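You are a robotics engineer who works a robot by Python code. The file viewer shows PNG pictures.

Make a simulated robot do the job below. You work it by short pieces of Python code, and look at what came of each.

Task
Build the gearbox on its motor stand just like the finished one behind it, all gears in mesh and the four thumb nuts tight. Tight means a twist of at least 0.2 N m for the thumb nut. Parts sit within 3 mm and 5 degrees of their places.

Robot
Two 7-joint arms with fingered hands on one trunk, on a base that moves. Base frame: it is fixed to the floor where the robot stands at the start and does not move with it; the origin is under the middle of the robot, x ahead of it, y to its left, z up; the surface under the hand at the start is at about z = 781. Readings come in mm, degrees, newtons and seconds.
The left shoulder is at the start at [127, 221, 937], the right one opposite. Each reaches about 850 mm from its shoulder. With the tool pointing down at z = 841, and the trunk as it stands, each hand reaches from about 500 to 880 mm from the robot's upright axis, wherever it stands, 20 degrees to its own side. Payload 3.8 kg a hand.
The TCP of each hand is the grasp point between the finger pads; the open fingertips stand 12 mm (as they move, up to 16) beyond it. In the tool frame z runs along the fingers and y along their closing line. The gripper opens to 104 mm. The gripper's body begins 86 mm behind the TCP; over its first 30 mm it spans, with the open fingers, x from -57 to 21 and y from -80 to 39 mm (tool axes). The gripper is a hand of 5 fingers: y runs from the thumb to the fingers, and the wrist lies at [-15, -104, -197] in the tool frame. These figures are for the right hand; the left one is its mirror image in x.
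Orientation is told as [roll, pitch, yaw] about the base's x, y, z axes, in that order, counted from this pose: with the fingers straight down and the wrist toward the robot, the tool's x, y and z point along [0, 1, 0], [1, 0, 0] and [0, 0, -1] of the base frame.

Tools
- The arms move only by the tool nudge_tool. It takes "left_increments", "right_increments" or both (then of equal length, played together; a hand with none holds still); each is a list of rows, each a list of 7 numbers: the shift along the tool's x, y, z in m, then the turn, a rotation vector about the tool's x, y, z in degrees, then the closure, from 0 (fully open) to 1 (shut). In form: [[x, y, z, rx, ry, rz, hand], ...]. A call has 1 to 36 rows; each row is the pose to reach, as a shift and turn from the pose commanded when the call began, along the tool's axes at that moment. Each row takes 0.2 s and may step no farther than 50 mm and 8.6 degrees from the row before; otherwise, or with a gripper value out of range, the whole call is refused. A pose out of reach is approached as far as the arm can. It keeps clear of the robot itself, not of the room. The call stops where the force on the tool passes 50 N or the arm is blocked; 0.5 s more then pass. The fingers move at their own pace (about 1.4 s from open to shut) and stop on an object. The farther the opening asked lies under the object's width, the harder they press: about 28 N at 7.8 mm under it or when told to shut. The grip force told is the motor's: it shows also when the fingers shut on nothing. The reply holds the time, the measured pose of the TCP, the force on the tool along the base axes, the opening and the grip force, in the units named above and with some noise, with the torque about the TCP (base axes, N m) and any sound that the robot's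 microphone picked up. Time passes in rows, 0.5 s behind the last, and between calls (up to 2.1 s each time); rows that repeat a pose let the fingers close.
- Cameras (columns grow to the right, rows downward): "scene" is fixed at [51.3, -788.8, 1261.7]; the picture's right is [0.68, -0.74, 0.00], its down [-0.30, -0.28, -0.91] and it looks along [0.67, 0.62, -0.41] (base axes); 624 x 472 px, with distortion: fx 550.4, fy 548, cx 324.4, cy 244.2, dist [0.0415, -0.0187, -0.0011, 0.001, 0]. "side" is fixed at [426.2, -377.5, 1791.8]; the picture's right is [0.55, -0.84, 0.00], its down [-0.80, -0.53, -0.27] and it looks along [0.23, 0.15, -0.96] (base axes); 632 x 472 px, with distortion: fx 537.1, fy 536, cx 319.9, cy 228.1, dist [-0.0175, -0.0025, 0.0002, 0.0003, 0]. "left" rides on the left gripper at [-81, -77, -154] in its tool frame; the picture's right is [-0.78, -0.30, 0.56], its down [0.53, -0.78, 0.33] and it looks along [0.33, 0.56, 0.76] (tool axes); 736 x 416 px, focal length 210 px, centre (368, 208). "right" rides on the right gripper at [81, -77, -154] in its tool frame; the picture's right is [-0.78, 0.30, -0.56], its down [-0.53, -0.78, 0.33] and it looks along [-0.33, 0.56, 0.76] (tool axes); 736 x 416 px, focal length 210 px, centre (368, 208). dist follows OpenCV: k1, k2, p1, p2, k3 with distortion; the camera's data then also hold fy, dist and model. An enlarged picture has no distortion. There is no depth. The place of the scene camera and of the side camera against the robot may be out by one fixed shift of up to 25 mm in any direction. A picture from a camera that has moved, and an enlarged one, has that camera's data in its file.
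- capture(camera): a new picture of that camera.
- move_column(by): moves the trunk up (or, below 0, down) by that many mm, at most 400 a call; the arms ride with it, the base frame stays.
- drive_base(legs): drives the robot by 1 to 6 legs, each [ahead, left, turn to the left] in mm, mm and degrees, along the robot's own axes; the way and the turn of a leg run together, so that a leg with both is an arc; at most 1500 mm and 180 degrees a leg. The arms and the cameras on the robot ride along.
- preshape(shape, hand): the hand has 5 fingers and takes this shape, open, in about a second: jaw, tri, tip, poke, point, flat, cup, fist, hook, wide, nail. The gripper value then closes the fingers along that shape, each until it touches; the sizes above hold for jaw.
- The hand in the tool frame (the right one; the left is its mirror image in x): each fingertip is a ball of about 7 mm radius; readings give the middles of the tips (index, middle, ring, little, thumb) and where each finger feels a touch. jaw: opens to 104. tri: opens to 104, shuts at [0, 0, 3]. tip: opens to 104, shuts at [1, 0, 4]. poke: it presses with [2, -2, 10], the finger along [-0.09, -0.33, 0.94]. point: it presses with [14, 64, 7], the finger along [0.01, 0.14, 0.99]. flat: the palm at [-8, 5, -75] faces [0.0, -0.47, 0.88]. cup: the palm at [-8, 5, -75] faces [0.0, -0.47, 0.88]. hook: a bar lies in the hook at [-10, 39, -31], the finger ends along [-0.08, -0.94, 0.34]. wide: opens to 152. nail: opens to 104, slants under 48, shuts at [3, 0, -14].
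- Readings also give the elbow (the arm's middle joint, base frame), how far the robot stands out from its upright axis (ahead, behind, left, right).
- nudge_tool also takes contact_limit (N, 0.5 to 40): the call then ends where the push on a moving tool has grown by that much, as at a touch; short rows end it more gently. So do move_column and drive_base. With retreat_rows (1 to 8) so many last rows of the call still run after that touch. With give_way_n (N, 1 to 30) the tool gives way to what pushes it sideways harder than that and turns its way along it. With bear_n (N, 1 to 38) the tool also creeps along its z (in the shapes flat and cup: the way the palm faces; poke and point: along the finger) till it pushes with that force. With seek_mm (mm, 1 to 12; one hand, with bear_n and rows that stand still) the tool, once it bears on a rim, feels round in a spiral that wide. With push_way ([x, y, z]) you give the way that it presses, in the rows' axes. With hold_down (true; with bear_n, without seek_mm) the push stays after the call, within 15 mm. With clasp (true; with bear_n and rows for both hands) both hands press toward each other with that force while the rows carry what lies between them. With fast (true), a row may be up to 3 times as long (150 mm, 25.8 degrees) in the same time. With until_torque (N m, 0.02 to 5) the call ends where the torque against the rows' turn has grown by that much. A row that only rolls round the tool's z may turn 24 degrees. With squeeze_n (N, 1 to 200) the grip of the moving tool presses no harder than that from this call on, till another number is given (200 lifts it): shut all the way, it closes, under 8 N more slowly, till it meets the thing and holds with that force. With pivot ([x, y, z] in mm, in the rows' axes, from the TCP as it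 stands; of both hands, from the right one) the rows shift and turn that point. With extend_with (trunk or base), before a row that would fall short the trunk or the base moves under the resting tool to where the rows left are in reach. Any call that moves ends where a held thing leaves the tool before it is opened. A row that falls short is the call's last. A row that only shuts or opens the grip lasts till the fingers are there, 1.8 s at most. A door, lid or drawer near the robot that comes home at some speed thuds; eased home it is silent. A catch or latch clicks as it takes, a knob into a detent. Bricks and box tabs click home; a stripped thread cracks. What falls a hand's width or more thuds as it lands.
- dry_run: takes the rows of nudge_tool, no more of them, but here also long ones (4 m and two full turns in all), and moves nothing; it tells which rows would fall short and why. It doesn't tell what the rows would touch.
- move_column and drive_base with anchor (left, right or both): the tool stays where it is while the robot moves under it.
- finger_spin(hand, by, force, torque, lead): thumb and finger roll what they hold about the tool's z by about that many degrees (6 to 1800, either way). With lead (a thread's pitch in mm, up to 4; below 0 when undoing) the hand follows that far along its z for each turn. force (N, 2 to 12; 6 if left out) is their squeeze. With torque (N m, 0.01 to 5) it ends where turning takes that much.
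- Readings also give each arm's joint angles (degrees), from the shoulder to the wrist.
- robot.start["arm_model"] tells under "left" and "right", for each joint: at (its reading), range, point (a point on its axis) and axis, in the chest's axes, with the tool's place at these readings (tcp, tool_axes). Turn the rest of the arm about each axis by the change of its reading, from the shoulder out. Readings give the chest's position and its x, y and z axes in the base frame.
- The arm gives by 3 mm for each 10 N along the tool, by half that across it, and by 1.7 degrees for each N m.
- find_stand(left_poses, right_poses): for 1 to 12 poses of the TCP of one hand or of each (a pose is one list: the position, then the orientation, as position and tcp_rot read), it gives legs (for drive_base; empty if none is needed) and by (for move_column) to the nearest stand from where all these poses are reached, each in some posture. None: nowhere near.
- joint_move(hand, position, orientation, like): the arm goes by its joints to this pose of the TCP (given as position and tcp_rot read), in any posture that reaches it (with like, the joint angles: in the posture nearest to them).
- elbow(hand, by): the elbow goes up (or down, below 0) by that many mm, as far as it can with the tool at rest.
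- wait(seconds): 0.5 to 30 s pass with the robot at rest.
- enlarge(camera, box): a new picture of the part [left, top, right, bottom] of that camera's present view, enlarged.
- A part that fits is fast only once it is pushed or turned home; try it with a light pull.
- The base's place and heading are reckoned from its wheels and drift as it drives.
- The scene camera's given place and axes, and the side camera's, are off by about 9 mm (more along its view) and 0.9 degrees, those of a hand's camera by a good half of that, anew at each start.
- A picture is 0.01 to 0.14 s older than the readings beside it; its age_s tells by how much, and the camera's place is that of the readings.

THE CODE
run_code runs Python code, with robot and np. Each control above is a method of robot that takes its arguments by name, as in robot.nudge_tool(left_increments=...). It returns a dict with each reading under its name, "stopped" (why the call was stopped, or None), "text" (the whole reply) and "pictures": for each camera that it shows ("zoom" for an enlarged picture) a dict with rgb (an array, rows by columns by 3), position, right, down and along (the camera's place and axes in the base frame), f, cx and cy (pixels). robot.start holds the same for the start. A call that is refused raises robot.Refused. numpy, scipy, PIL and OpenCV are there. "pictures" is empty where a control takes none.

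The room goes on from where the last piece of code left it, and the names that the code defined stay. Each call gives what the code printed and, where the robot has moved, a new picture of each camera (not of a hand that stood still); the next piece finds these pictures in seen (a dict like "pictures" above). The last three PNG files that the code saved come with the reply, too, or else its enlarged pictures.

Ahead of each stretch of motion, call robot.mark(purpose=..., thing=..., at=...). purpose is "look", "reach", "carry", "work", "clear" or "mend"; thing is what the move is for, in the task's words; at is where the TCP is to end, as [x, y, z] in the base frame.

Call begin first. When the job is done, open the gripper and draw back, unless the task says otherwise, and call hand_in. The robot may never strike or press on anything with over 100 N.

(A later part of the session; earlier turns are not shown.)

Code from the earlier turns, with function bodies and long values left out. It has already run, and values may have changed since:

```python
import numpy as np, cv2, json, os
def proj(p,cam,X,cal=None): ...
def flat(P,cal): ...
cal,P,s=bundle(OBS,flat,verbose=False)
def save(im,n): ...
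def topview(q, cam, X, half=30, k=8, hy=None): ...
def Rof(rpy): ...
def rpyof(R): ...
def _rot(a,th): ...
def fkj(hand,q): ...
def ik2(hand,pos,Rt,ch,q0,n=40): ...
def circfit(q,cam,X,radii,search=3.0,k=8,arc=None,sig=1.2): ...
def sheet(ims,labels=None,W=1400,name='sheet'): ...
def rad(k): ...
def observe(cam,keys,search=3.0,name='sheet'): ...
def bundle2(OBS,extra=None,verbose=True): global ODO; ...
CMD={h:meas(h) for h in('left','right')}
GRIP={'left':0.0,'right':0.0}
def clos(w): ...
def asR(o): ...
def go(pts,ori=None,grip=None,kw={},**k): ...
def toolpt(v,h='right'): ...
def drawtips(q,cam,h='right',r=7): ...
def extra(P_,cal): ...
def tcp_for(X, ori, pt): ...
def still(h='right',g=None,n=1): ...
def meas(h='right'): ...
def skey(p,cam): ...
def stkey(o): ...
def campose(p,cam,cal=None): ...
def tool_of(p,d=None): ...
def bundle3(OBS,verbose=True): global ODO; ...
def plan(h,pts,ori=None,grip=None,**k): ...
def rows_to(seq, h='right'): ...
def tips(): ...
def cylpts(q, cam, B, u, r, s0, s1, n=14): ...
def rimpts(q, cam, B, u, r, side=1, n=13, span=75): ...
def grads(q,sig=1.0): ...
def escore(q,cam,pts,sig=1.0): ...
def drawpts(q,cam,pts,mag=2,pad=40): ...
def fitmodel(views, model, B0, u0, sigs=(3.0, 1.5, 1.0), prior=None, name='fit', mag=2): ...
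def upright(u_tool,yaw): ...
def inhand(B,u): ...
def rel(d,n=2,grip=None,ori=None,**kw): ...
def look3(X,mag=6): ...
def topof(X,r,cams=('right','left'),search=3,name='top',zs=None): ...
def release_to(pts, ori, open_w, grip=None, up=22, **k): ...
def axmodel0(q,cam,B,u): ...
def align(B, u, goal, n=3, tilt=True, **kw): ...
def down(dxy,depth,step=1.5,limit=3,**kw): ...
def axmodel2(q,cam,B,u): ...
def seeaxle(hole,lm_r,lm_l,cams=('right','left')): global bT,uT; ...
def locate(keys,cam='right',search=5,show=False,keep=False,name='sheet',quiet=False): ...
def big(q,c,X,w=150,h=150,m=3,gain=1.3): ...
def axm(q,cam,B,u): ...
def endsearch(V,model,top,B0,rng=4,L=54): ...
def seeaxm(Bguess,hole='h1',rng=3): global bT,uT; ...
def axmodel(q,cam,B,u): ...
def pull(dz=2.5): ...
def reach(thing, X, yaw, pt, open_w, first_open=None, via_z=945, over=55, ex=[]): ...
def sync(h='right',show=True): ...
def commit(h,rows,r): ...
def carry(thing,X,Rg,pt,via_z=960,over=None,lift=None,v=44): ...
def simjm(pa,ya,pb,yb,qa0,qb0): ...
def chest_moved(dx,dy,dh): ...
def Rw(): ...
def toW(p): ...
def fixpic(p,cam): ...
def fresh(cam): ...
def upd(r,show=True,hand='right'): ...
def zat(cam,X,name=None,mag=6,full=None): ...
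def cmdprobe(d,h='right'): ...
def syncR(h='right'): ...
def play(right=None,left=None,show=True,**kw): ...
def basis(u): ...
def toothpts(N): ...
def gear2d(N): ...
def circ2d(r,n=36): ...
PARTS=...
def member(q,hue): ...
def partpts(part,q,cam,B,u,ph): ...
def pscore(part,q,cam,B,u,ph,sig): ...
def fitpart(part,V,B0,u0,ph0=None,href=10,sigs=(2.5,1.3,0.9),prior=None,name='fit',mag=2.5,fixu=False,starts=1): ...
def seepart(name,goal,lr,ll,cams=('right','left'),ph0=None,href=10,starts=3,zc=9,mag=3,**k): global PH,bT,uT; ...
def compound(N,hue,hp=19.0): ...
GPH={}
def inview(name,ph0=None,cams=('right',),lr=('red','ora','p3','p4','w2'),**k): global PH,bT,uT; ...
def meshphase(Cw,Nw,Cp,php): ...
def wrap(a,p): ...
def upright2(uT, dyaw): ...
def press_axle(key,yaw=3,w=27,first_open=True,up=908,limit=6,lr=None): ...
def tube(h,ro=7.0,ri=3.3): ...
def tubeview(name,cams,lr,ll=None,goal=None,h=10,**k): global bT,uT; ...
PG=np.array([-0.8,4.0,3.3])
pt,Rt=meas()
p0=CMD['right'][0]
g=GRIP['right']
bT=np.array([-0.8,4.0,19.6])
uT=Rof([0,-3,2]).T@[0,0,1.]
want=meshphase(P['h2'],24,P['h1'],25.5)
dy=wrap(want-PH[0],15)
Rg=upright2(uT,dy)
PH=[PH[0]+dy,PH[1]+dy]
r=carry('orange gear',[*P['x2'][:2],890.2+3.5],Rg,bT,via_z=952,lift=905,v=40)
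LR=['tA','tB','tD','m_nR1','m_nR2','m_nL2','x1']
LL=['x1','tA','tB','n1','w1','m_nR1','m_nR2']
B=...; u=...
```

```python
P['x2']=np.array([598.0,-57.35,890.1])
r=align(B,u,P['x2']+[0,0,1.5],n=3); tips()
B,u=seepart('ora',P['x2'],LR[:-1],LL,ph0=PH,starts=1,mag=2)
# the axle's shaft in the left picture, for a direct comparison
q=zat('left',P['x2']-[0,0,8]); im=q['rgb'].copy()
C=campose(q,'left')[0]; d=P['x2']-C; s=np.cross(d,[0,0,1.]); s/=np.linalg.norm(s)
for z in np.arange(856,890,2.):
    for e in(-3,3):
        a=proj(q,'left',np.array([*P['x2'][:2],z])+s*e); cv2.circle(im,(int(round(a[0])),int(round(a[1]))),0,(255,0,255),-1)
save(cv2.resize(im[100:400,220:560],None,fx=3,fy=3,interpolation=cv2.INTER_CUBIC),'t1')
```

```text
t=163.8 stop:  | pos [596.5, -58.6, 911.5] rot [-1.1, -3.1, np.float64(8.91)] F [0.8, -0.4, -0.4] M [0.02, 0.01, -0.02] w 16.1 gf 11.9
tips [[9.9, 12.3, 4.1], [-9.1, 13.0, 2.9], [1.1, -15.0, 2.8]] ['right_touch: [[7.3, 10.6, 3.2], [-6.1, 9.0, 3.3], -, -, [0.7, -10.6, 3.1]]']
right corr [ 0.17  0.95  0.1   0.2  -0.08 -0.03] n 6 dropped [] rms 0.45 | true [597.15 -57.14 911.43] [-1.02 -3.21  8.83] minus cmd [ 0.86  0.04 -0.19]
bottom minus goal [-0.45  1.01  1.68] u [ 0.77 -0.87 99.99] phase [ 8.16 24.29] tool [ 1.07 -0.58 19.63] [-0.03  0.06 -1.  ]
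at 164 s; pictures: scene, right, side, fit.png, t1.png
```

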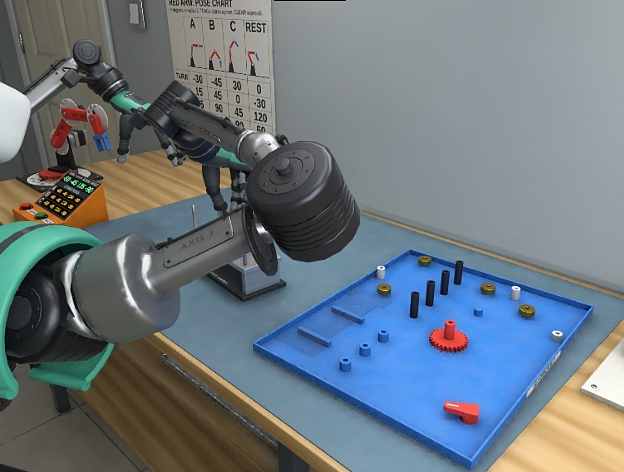

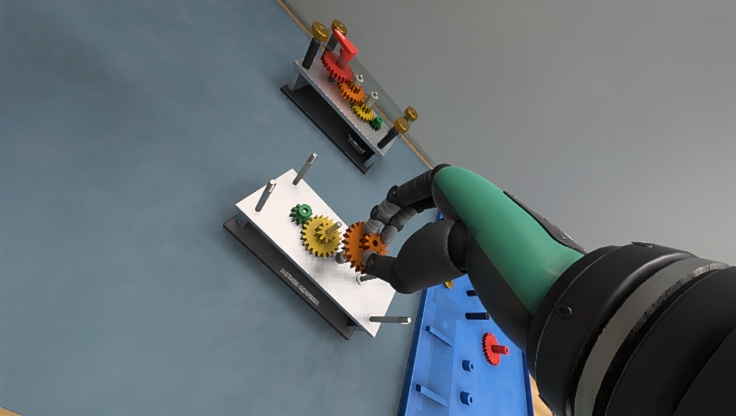

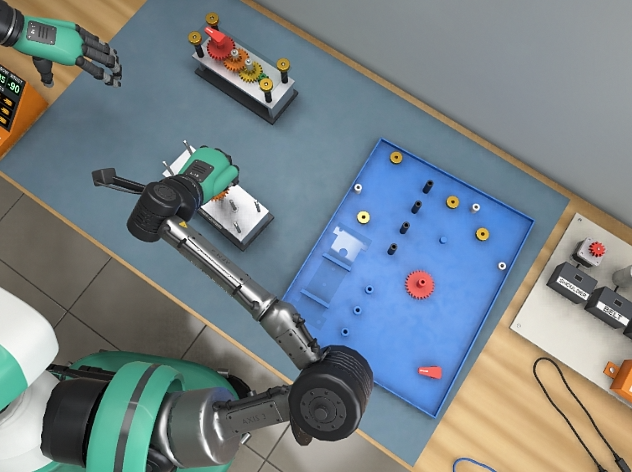

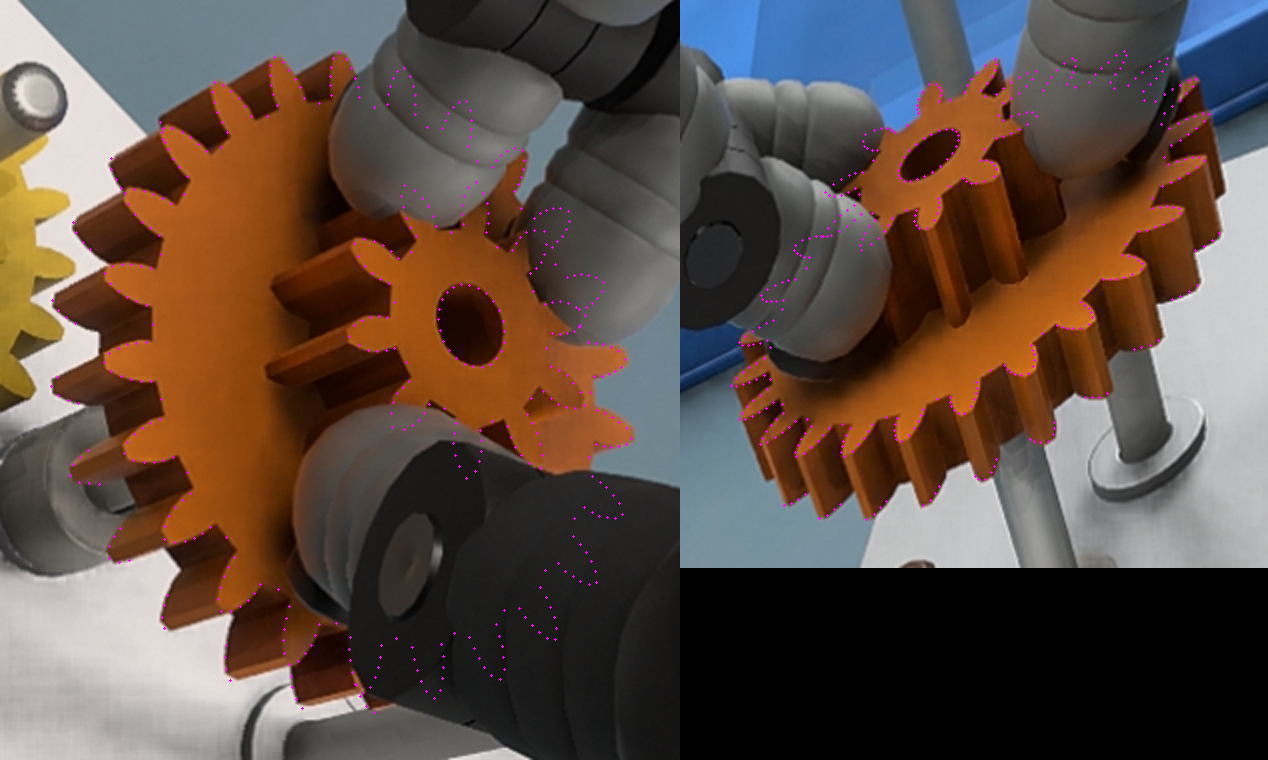

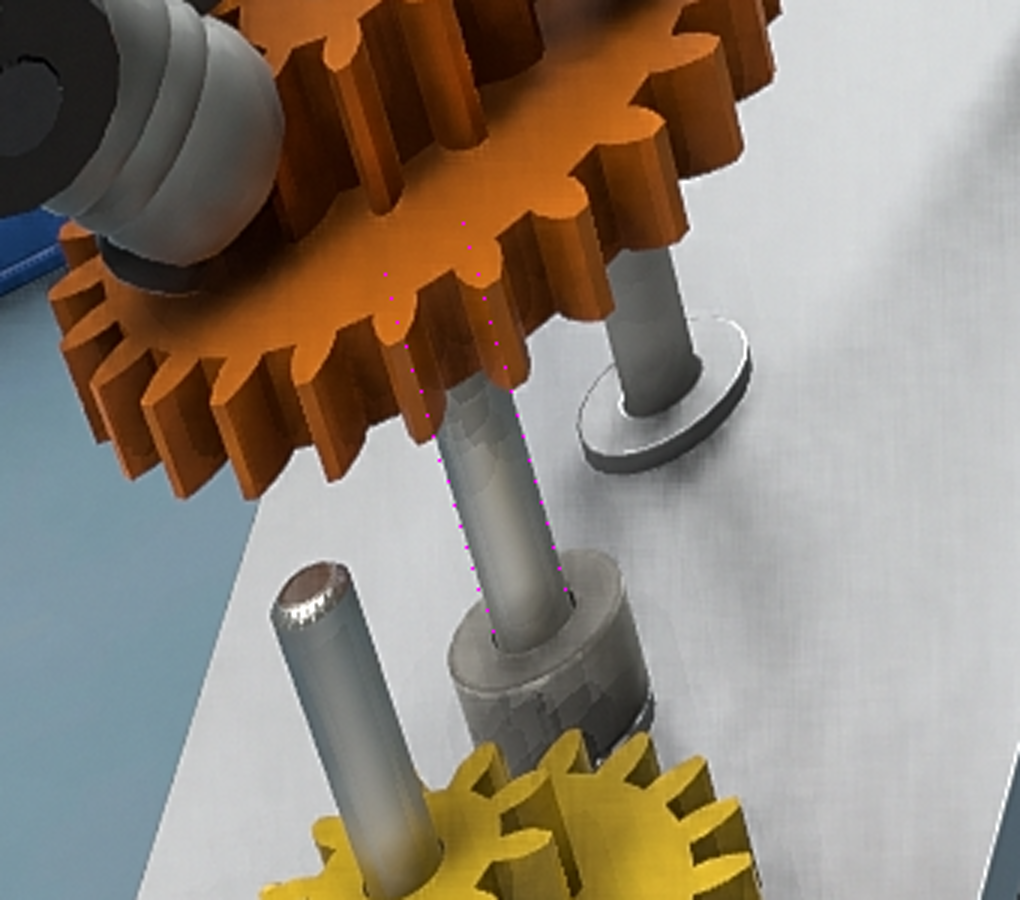

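```python
for i in range(2):
    B,u=seepart('ora',P['x2'],['tA','tB','tD','m_nR1','m_nR2','m_nL2','x1','m_nL1'],LL+['h3'],ph0=PH,starts=1,mag=2)
    print(topof(P['x1'],[1.9],search=2), topof(P['x1'],[2.0,2.9],search=2))
    V=[(zat(c,P['h1']+[0,0,10]),c) for c in('right','left')]
    By,uy,phy=fitpart(PARTS['yel'],V,P['h1'],[0,0,1.],[4.4,25.5],starts=1,mag=2,fixu=True); print('yellow',By-P['h1'],phy)
o=locate(['tA','tB','tD','m_nR1','m_nR2','m_nL2','x1','m_nL1'],show=True)
```

```text
right corr [ 0.24  0.87  0.19  0.19 -0.07 -0.02] n 7 dropped ['m_nL1'] rms 0.80 | true [597.2 -57.2 911.5] [-1.02 -3.2   8.84] minus cmd [ 0.91 -0.02 -0.13]
bottom minus goal [-0.31  0.91  1.61] u [ 0.65 -0.78 99.99] phase [ 8.16 24.31] tool [ 1.03 -0.51 19.78] [-0.03  0.06 -1.  ]
(array([602.21, -23.28, 890.15]), [0.18, 0.18]) (array([602.3 , -23.38, 889.34]), [0.04, 0.04])
yellow [ 0.3  -0.46 -0.09] [np.float64(4.202741029363637), np.float64(25.40712606546818)]
right corr [ 0.23  0.86  0.19  0.2  -0.07 -0.02] n 7 dropped ['m_nL1'] rms 0.82 | true [597.2 -57.2 911.5] [-1.02 -3.2   8.84] minus cmd [ 0.91 -0.02 -0.13]
bottom minus goal [-0.31  0.91  1.6 ] u [ 0.65 -0.84 99.99] phase [ 8.17 24.37] tool [ 1.03 -0.5  19.79] [-0.03  0.06 -1.  ]
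(array([602.21, -23.28, 890.15]), [0.18, 0.18]) (array([602.3 , -23.38, 889.33]), [0.04, 0.04])
yellow [ 0.31 -0.47 -0.09] [np.float64(4.203768583034364), np.float64(25.384542549705746)]
right corr [ 0.23  0.87  0.18  0.2  -0.07 -0.02] n 7 dropped ['m_nL1'] rms 0.82 | true [597.2 -57.2 911.5] [-1.02 -3.2   8.84] minus cmd [ 0.91 -0.02 -0.13]
at 164 s; pictures: top.png, fit.png, sheet.png
```

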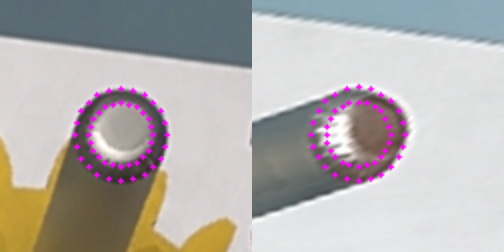

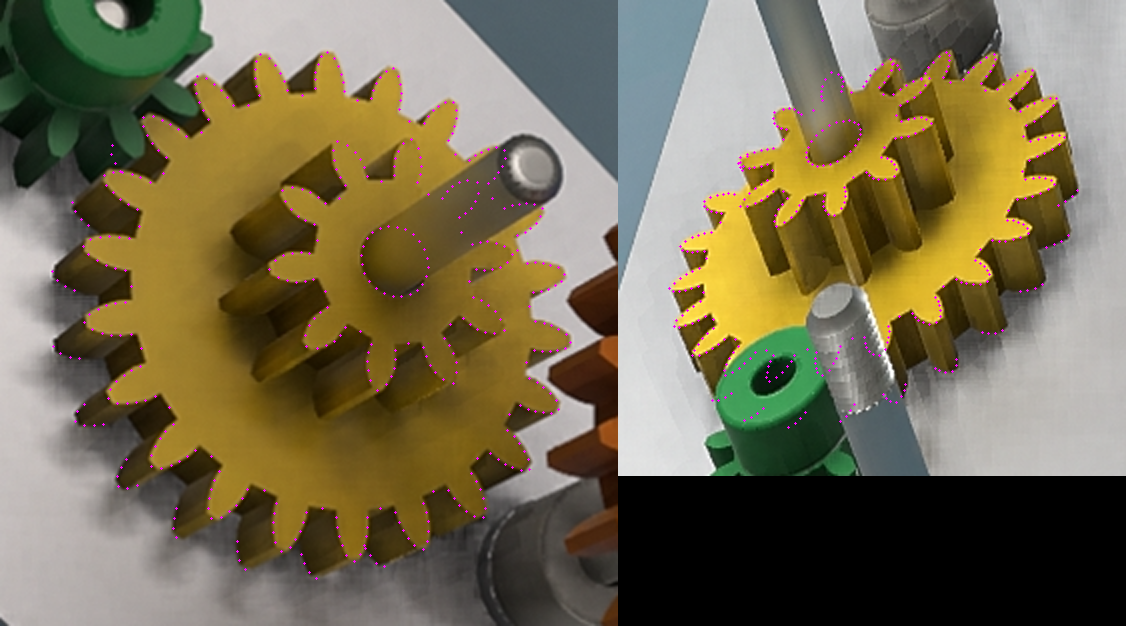

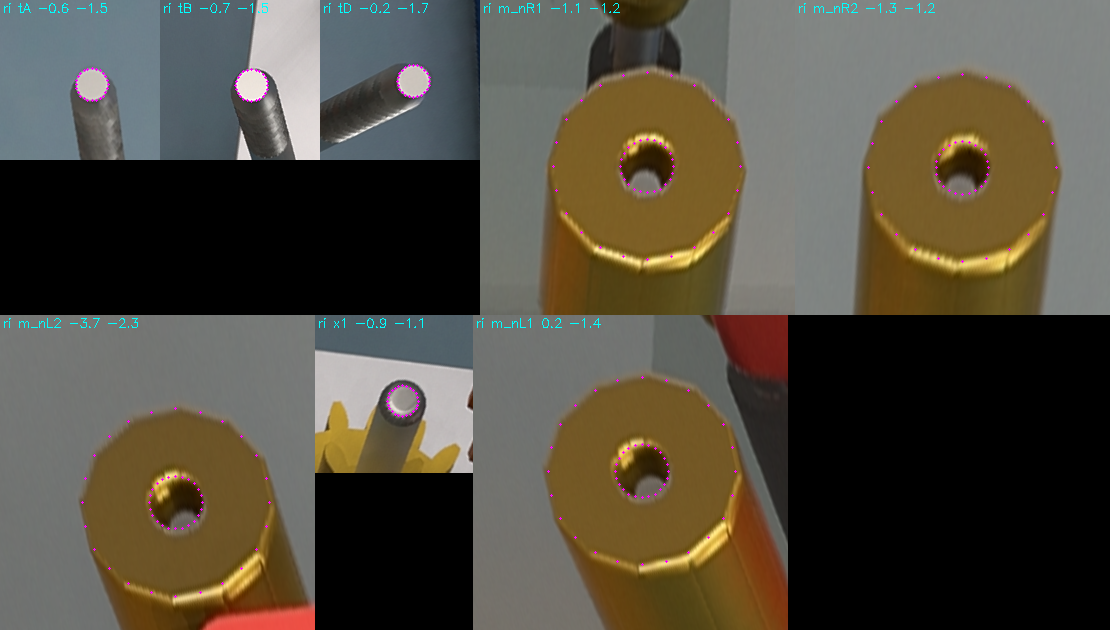

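```python
z0=CMD['right'][0][2]
r=down([0.25,-0.9],12,step=1.3,limit=2); tips(); print('went down',z0-CMD['right'][0][2])
if not r['stopped']:
    r=down([0,0],14,step=3,limit=2.5); tips()
B,u=seepart('ora',P['h2']+[0,0,9.6],LR,LL,ph0=PH,starts=1,mag=2)
```

```text
t=166.6 stop:  | pos [596.4, -58.4, 899.8] rot [-1.0, -3.2, np.float64(8.91)] F [0.2, 0.3, -0.6] M [0.01, 0.02, -0.01] w 16.1 gf 12.0
   >> heard: pop
tips [[9.9, 12.3, 4.1], [-9.1, 13.0, 2.9], [1.1, -15.0, 2.8]] ['right_touch: [[6.8, 10.7, 3.0], [-6.1, 9.7, 3.0], -, -, [1.0, -9.8, 3.1]]']
went down 12.0
t=167.9 stop:  | pos [596.8, -57.4, 885.7] rot [-1.1, -3.2, np.float64(8.91)] F [-0.2, -0.4, 0.7] M [0.03, -0.02, -0.01] w 15.6 gf 12.1
tips [[9.7, 12.5, 3.1], [-9.1, 13.0, 2.9], [1.1, -15.0, 2.8]] ['right_touch: [[6.7, 10.9, 3.2], [-5.9, 9.8, 4.4], -, -, [1.4, -10.1, 2.5]]']
right corr [-0.29 -0.05  0.28 -0.    0.07 -0.02] n 5 dropped ['x1'] rms 0.24 | true [597.86 -57.54 885.63] [-1.05 -3.26  8.87] minus cmd [1.33 0.54 0.  ]
bottom minus goal [ 0.04  0.79 11.84] u [ 0.48 -1.94 99.98] phase [ 8.47 24.93] tool [ 1.49 -0.77 19.36] [-0.04  0.06 -1.  ]
at 168 s; pictures: scene, right, side, fit.png
```

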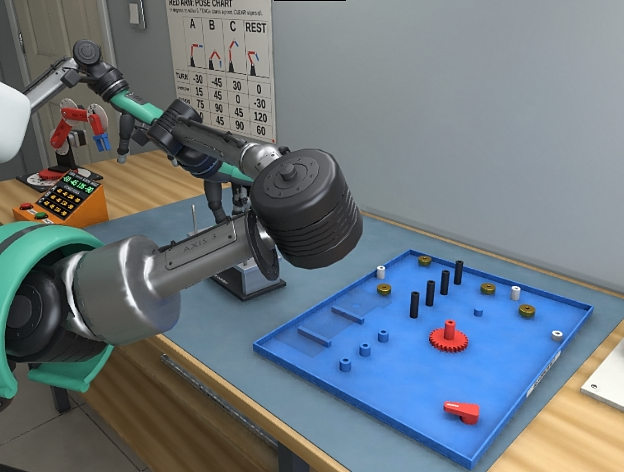

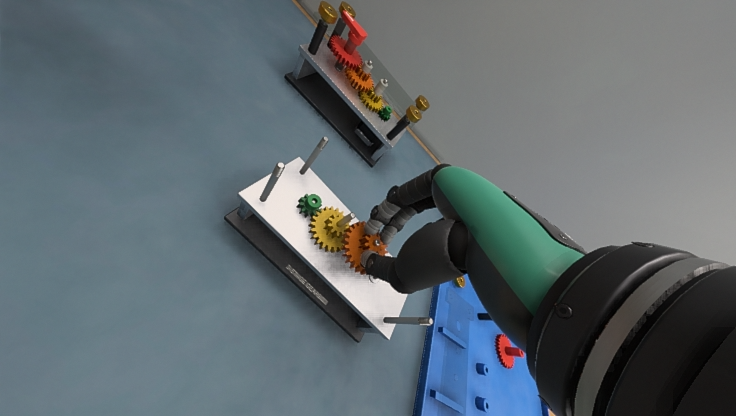

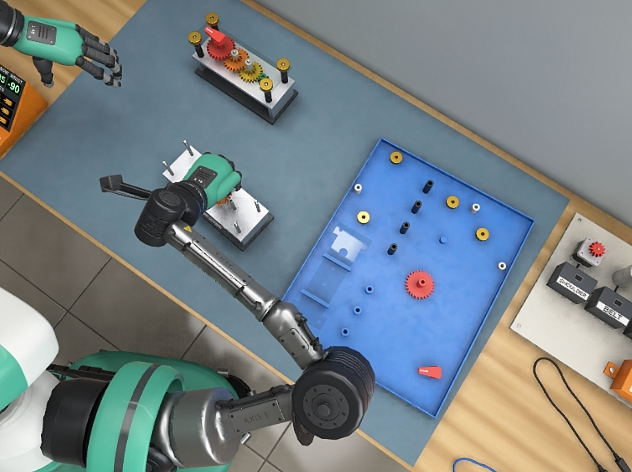

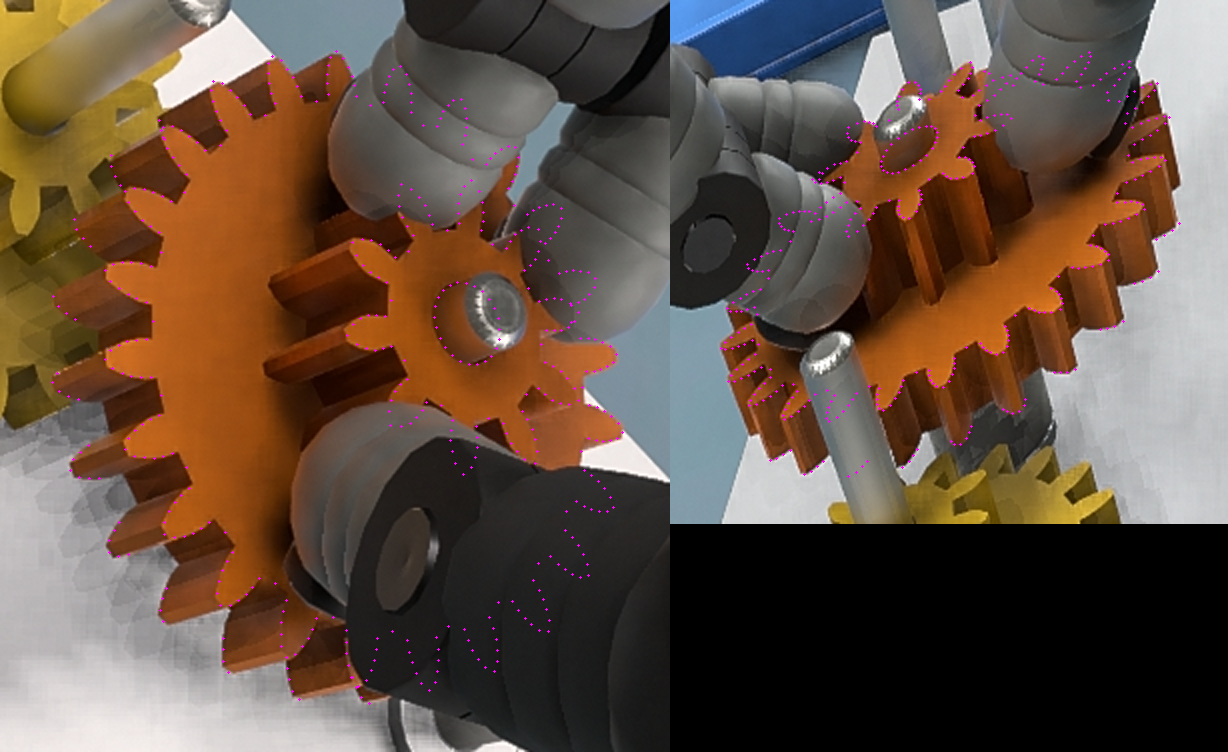

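```python
z0=CMD['right'][0][2]
robot.mark(purpose='work',thing='orange gear',at=(CMD['right'][0]-[0,0,11.8]).tolist())
r=down([0,-0.55],12.4,step=1.3,limit=3); tips(); print('went down',z0-CMD['right'][0][2])
B,u=seepart('ora',P['h2']+[0,0,9.6],LR,LL,ph0=PH,starts=1,mag=2)
print(topof(P['x2'],[1.9],search=2))
save(zat('right',(P['h1']+P['h2'])/2+[0,4,16])['rgb'],'t1')
```

```text
t=171.0 stop: stopped in row 11 (right hand): the force on the tool changed by as mu | pos [596.9, -58.1, 874.3] rot [-1.1, -3.2, np.float64(8.91)] F [-1.0, 0.0, 1.3] M [0.0, 0.01, 0.0] w 15.6 gf 11.9
   sync [596.87 -58.87 874.29] moved [ 0.33 -0.24 -0.4 ]
tips [[9.7, 12.5, 3.1], [-9.1, 13.0, 2.9], [1.1, -15.0, 2.8]] ['right_touch: [[5.9, 10.3, 2.8], [-6.4, 9.9, 3.1], -, -, [1.7, -10.7, 2.6]]']
went down 11.337274827524425
right corr [-0.55  0.52 -0.4   0.08  0.07 -0.07] n 5 dropped ['x1'] rms 0.27 | true [597.52 -58.49 874.46] [-1.   -3.25  8.83] minus cmd [0.65 0.37 0.17]
bottom minus goal [-0.13 -0.56  0.37] u [  0.53  -0.64 100.  ] phase [ 8.02 24.59] tool [ 1.05 -0.68 19.67] [-0.02  0.06 -1.  ]
(array([597.84, -57.4 , 889.92]), [0.36, 0.36])
at 171 s; pictures: scene, right, side, fit.png, top.png, t1.png
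```

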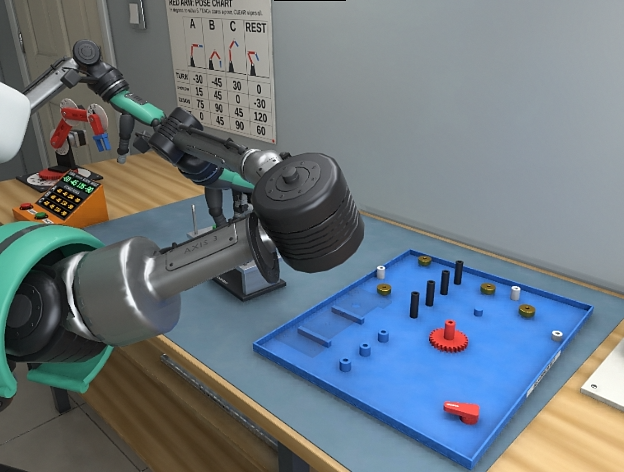

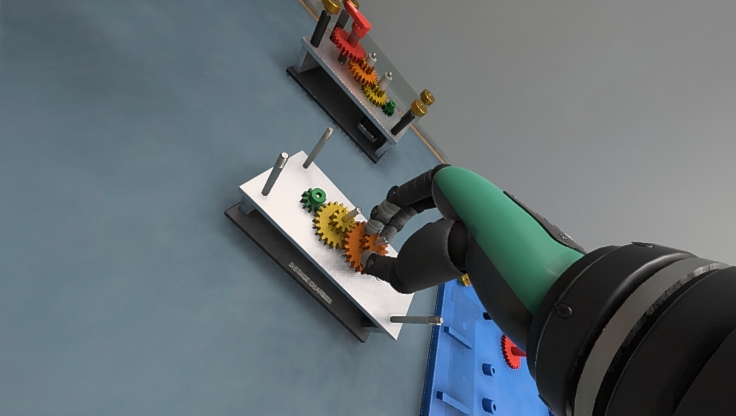

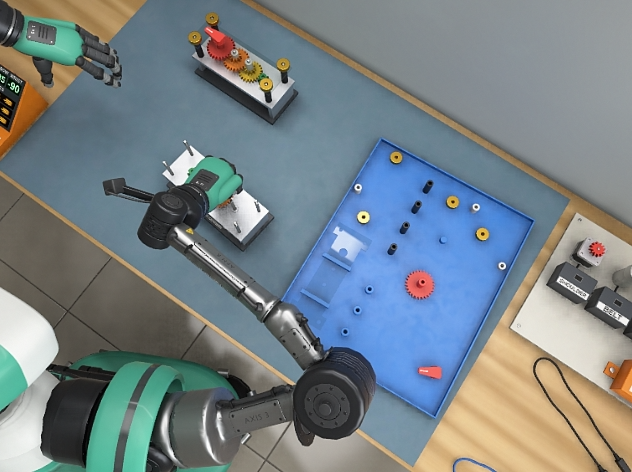

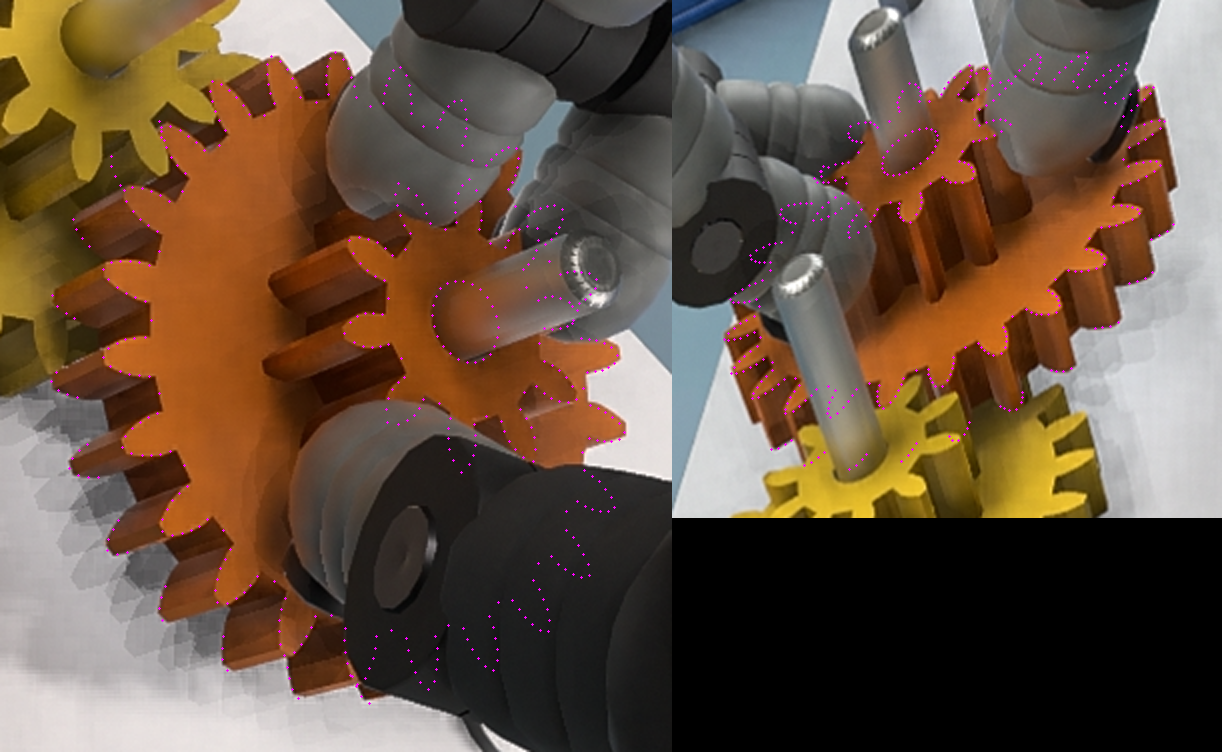

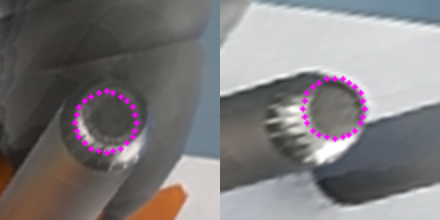

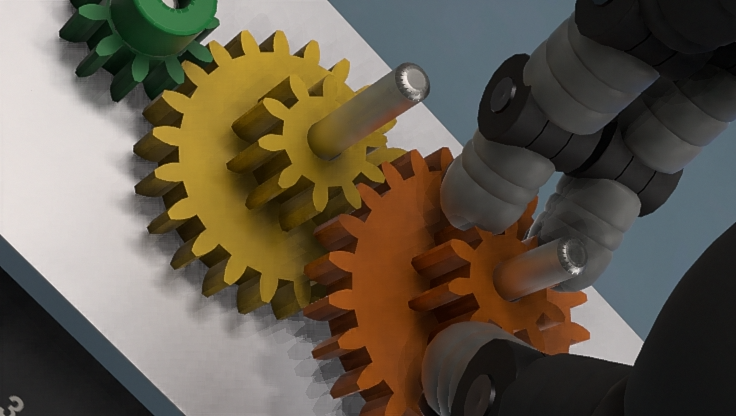

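```python
BIAS=np.array([0.9,0.0,-0.2])
r=press_axle('x2',yaw=5,w=30)
look3(P['h2']+[0,0,30])
```

```text
t=172.6 stop:  | pos [597.8, -58.7, 874.1] rot [-1.1, -3.2, np.float64(8.91)] F [1.2, 0.4, -0.9] M [0.0, 0.0, 0.02] w 32.3 gf 0.1
t=174.0 stop:  | pos [575.3, -68.3, 904.3] rot [-0.3, 0.1, np.float64(4.91)] F [-0.6, -0.1, 0.3] M [0.04, -0.01, -0.02] w 31.9 gf 0.1
axle top minus tip [ 0.48  0.28 -2.24]
t=176.6 stop: stopped in row 9 (right hand): the force on the tool changed by as muc | pos [577.2, -66.7, 900.8] rot [0.0, -0.4, np.float64(4.81)] F [-0.6, -0.4, 2.7] M [0.01, -0.02, -0.03] w 30.7 gf 0.1
   sync [575.33 -67.24 900.06] moved [-0.47  0.17 -1.49]
   >> heard: snap
tips [[8.8, 21.1, 4.0], [-8.7, 22.5, 4.0], [-0.4, -23.0, 2.8]] ['right_touch: [[9.6, 22.8, 12.0], -, -, -, -]']
at 177 s; pictures: scene, right, side, look.png
```

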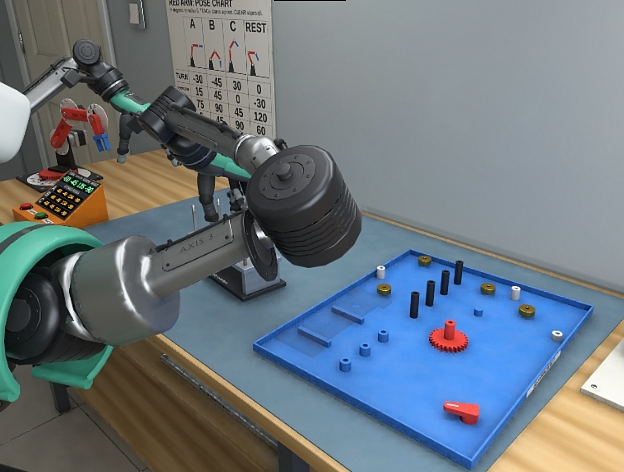

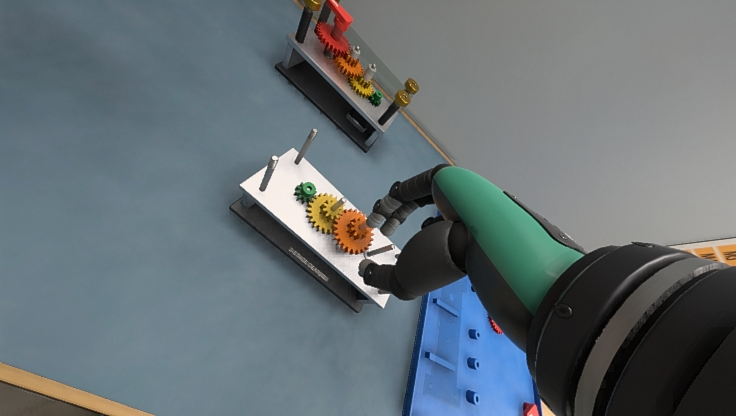

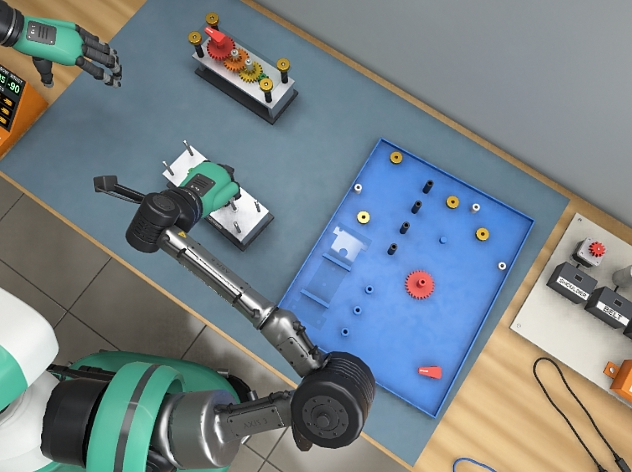

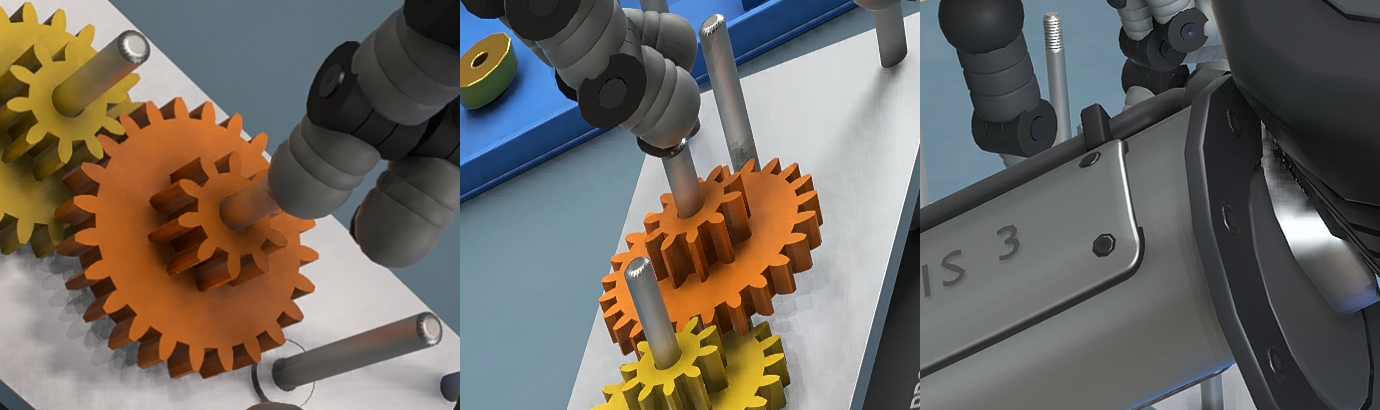

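```python
locate(['tA','tB','m_nR1','m_nR2','x1','x3']); locate(LL,cam='left',search=3,quiet=True)
V=[(zat(c,P['h2']+[0,0,20]),c) for c in('right','left')]
Bo,uo,pho=fitpart(PARTS['ora'],V,P['h2']+[0,0,9.6],[0,0,1.],[8.0,24.6],starts=1,mag=2,fixu=True); print('orange',Bo-P['h2'],pho)
print('x3',topof(P['x3'],[1.9],search=2), 'want red',meshphase(P['h3'],26,P['h2'],pho[1]))
fresh('side');fresh('scene')
ims=[]
for k in('w1','w3','w4'):
    for c in('side','scene'):
        im=topview(zat(c,P[k]),c,[*P[k][:2],797],40,5)
        for t in range(0,400,50): cv2.line(im,(t,195),(t,205),(255,255,0),1); cv2.line(im,(195,t),(205,t),(255,255,0),1)
        ims.append(im)
sheet(ims[0::2]+ims[1::2],W=1250,name='t1')
```

```text
right corr [ 0.81  0.82 -0.5  -0.01  0.04  0.09] n 6 dropped [] rms 0.62 | true [576.73 -67.81 901.76] [ 0.03 -0.3   4.83] minus cmd [ 1.41 -0.57  1.7 ]
orange [ 0.32 -0.66  9.86] [np.float64(8.737698502900278), np.float64(25.3836562726183)]
x3 (array([593.64, -93.36, 889.64]), [0.12, 0.12]) want red 1.0281805691082724
at 177 s; pictures: fit.png, top.png, t1.png
```

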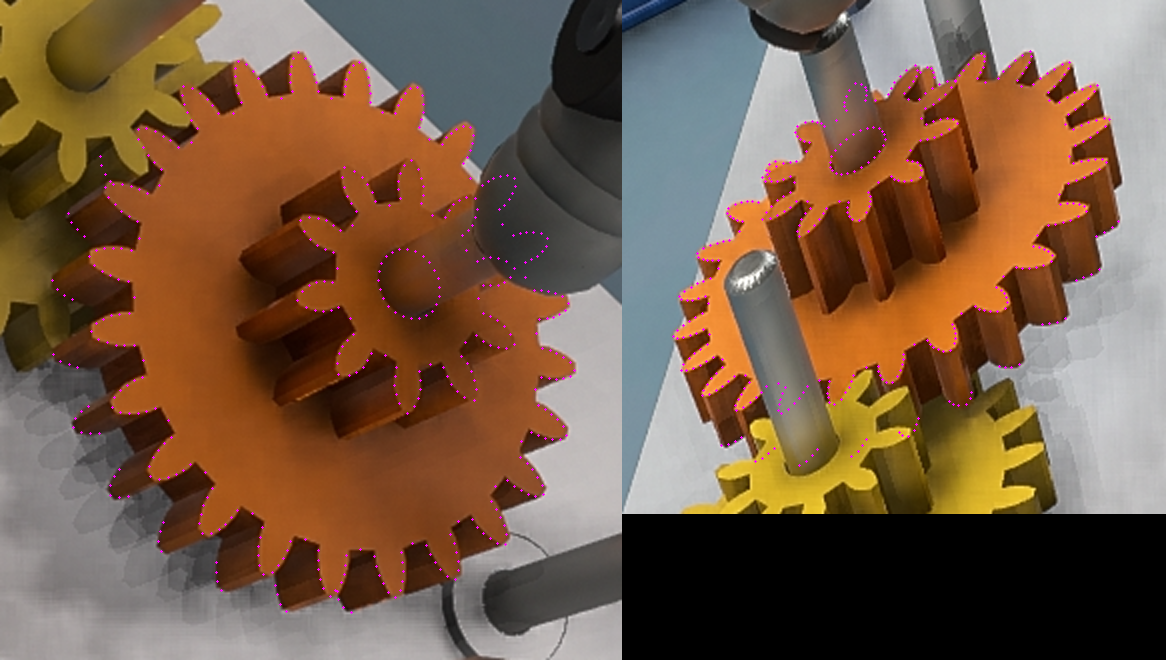

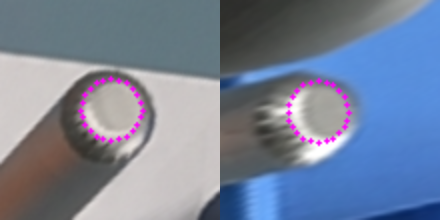

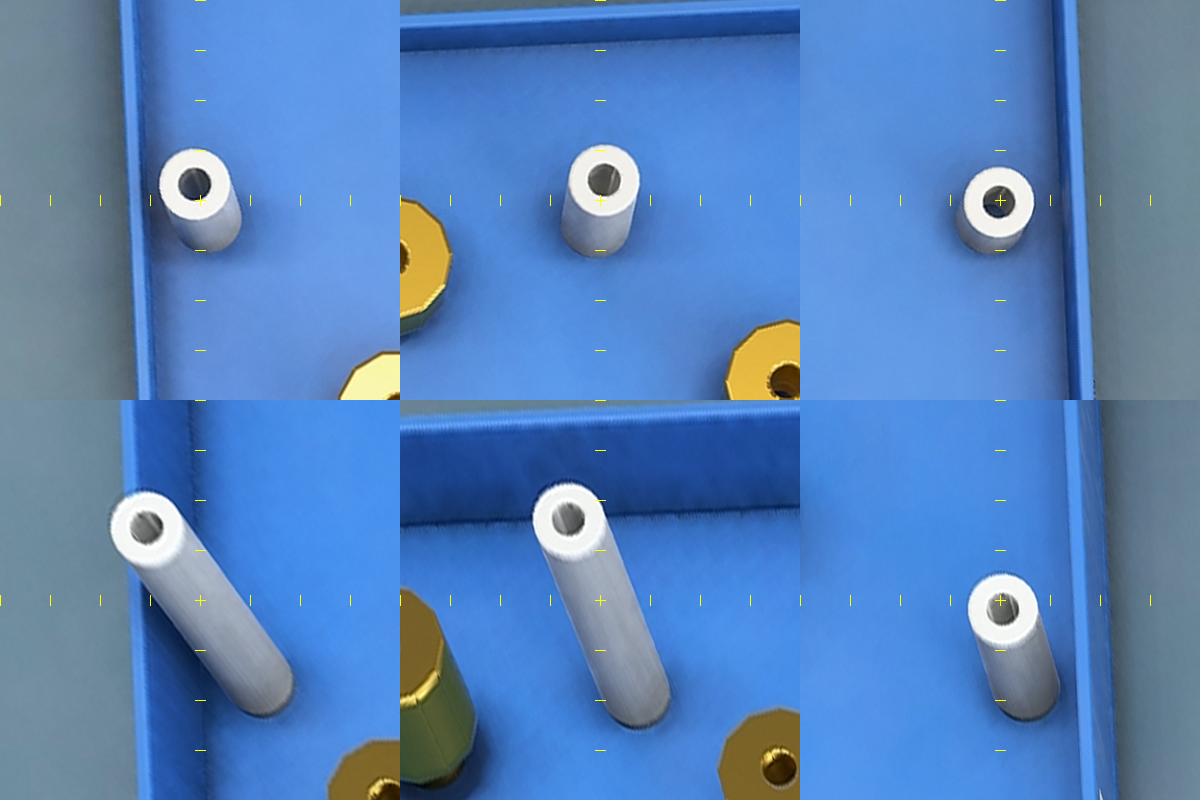

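```python
P['x3']=np.array([593.5,-93.15,890.0])
BIAS=np.array([0.8,-0.4,-0.5]); PS=np.array([-0.3,0.0,0])
r=reach('tall spacer',[*P['w1'][:2],809.5],[0,1.0,-9],PS,23,via_z=935,over=45)
locate(['w1','n1','p1','p2','p3','m_nR1','m_nR2','n3'],show=True)
pt,Rt=meas(); print('in tool',Rt.T@(P['w1']-pt), r['right_joint angles'])
save(zat('right',P['w1'])['rgb'],'t1')
```

```text
t=179.3 stop:  | pos [767.3, -254.2, 809.9] rot [-0.1, 1.1, np.float64(-8.89)] F [-0.3, -1.0, 0.5] M [-0.03, -0.03, 0.02] w 22.3 gf 0.0
tips [[8.6, 17.6, 3.7], [-8.9, 17.9, 3.3], [0.2, -18.8, 3.5]] []
elbow [406.2, -451.4, 978.3]
right corr [ 0.34  0.23  0.97 -0.02 -0.1  -0.02] n 3 dropped ['p1', 'p2', 'n3'] rms 0.29 | true [ 767.38 -254.22  809.33] [-0.11  1.06 -8.91] minus cmd [ 1.85 -0.83 -0.67]
in tool [-0.03 -1.04  3.3 ] [-16.7, 100.3, 47.4, 100.6, 69.7, -72.6, 55.4]
at 179 s; pictures: scene, right, side, sheet.png, t1.png
```

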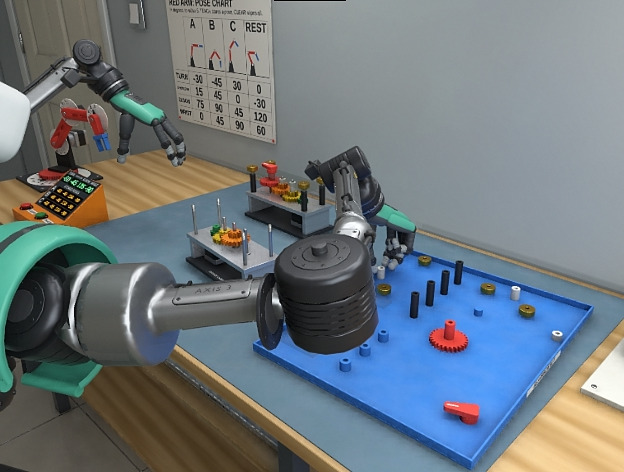

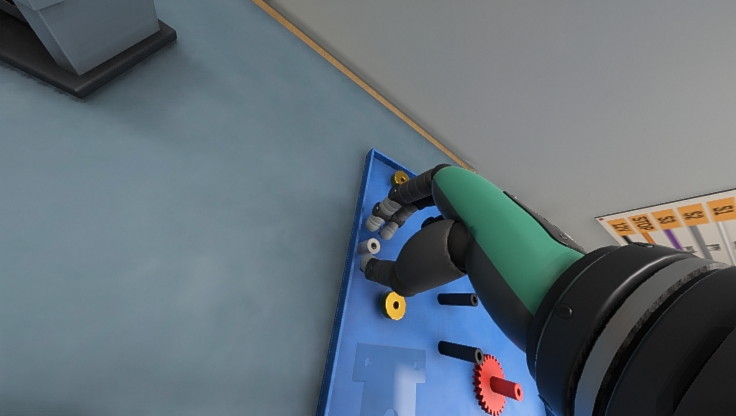

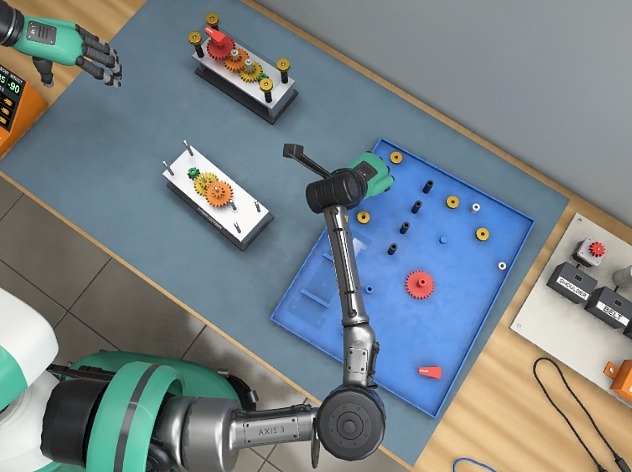

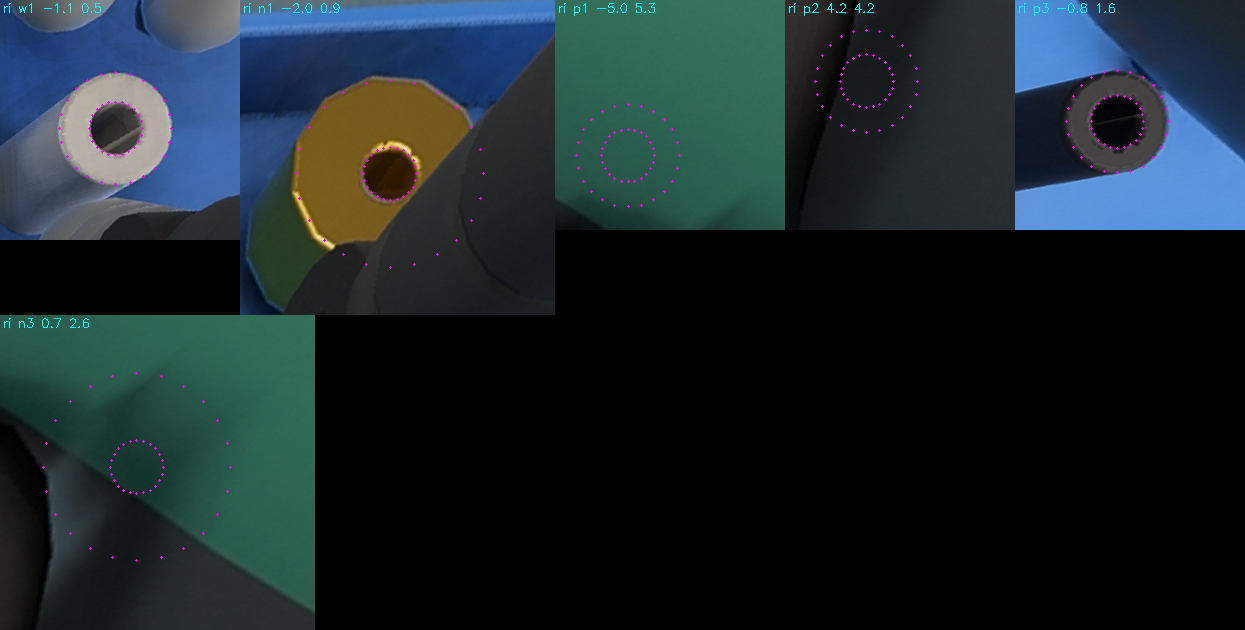

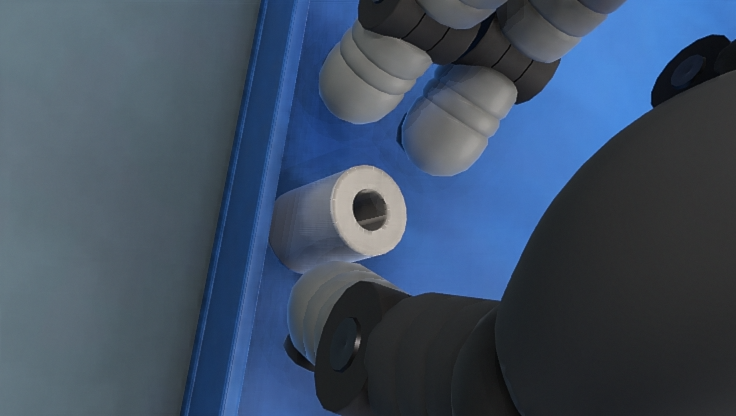

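```python
r=down([-0.9,0.2],4.6,step=1.6,limit=2); tips()
if not r['stopped']:
    r=play(right=still(g=1.0),squeeze_n=5); tips()
    bT=np.array([-0.8,-0.2,18.9]); uT=CMD['right'][1].T@[0,0,1.]
    robot.mark(purpose='carry',thing='tall spacer',at=[593,-93,912])
    r=go([CMD['right'][0]+[0,0,20]],v=10,acc=6); tips()
    B,u=tubeview('tall',('right','scene'),['n2','n1','p4','p3','red'],h=19.6,starts=4)
```

```text
t=180.3 stop:  | pos [765.4, -253.5, 805.7] rot [-0.1, 0.9, np.float64(-8.79)] F [0.0, -0.4, 0.1] M [-0.03, -0.01, -0.02] w 22.3 gf 0.1
tips [[8.6, 17.6, 3.7], [-8.9, 17.9, 3.3], [0.2, -18.8, 3.5]] []
t=181.9 stop:  | pos [765.5, -253.8, 806.0] rot [-0.1, 1.0, np.float64(-9.09)] F [1.1, -0.9, 0.4] M [-0.01, -0.03, -0.09] w 4.3 gf 3.6
tips [[9.1, 7.3, 4.7], [-8.5, 10.0, 4.3], [-0.2, -13.1, 2.7]] ['right_mean force: [0.27, -0.88, 0.42]', 'right_touch: [[7.5, 7.1, 7.9], [-5.7, 4.4, 3.9], -, -, [-1.6, -7.2, 3.0]]']
t=183.1 stop:  | pos [764.9, -252.8, 827.0] rot [-0.1, 1.0, np.float64(-8.99)] F [0.3, 0.3, 0.1] M [-0.01, -0.02, 0.03] w 4.2 gf 3.8
tips [[8.7, 7.6, 3.3], [-8.2, 8.8, 4.0], [-0.2, -13.1, 2.7]] ['right_touch: [[4.0, 5.3, 3.3], [-5.4, 5.2, 4.1], -, -, [-0.9, -7.3, 3.6]]']
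scores [np.float64(551.3), np.float64(539.5), np.float64(536.2), np.float64(535.9)]
B [ 764.33 -253.54  806.11] u [ 4.83 -3.51 99.82] tool [-0.39 -1.12 19.26] [ -2.7   3.6 -99.9]
at 183 s; pictures: scene, right, side, fit.png
```

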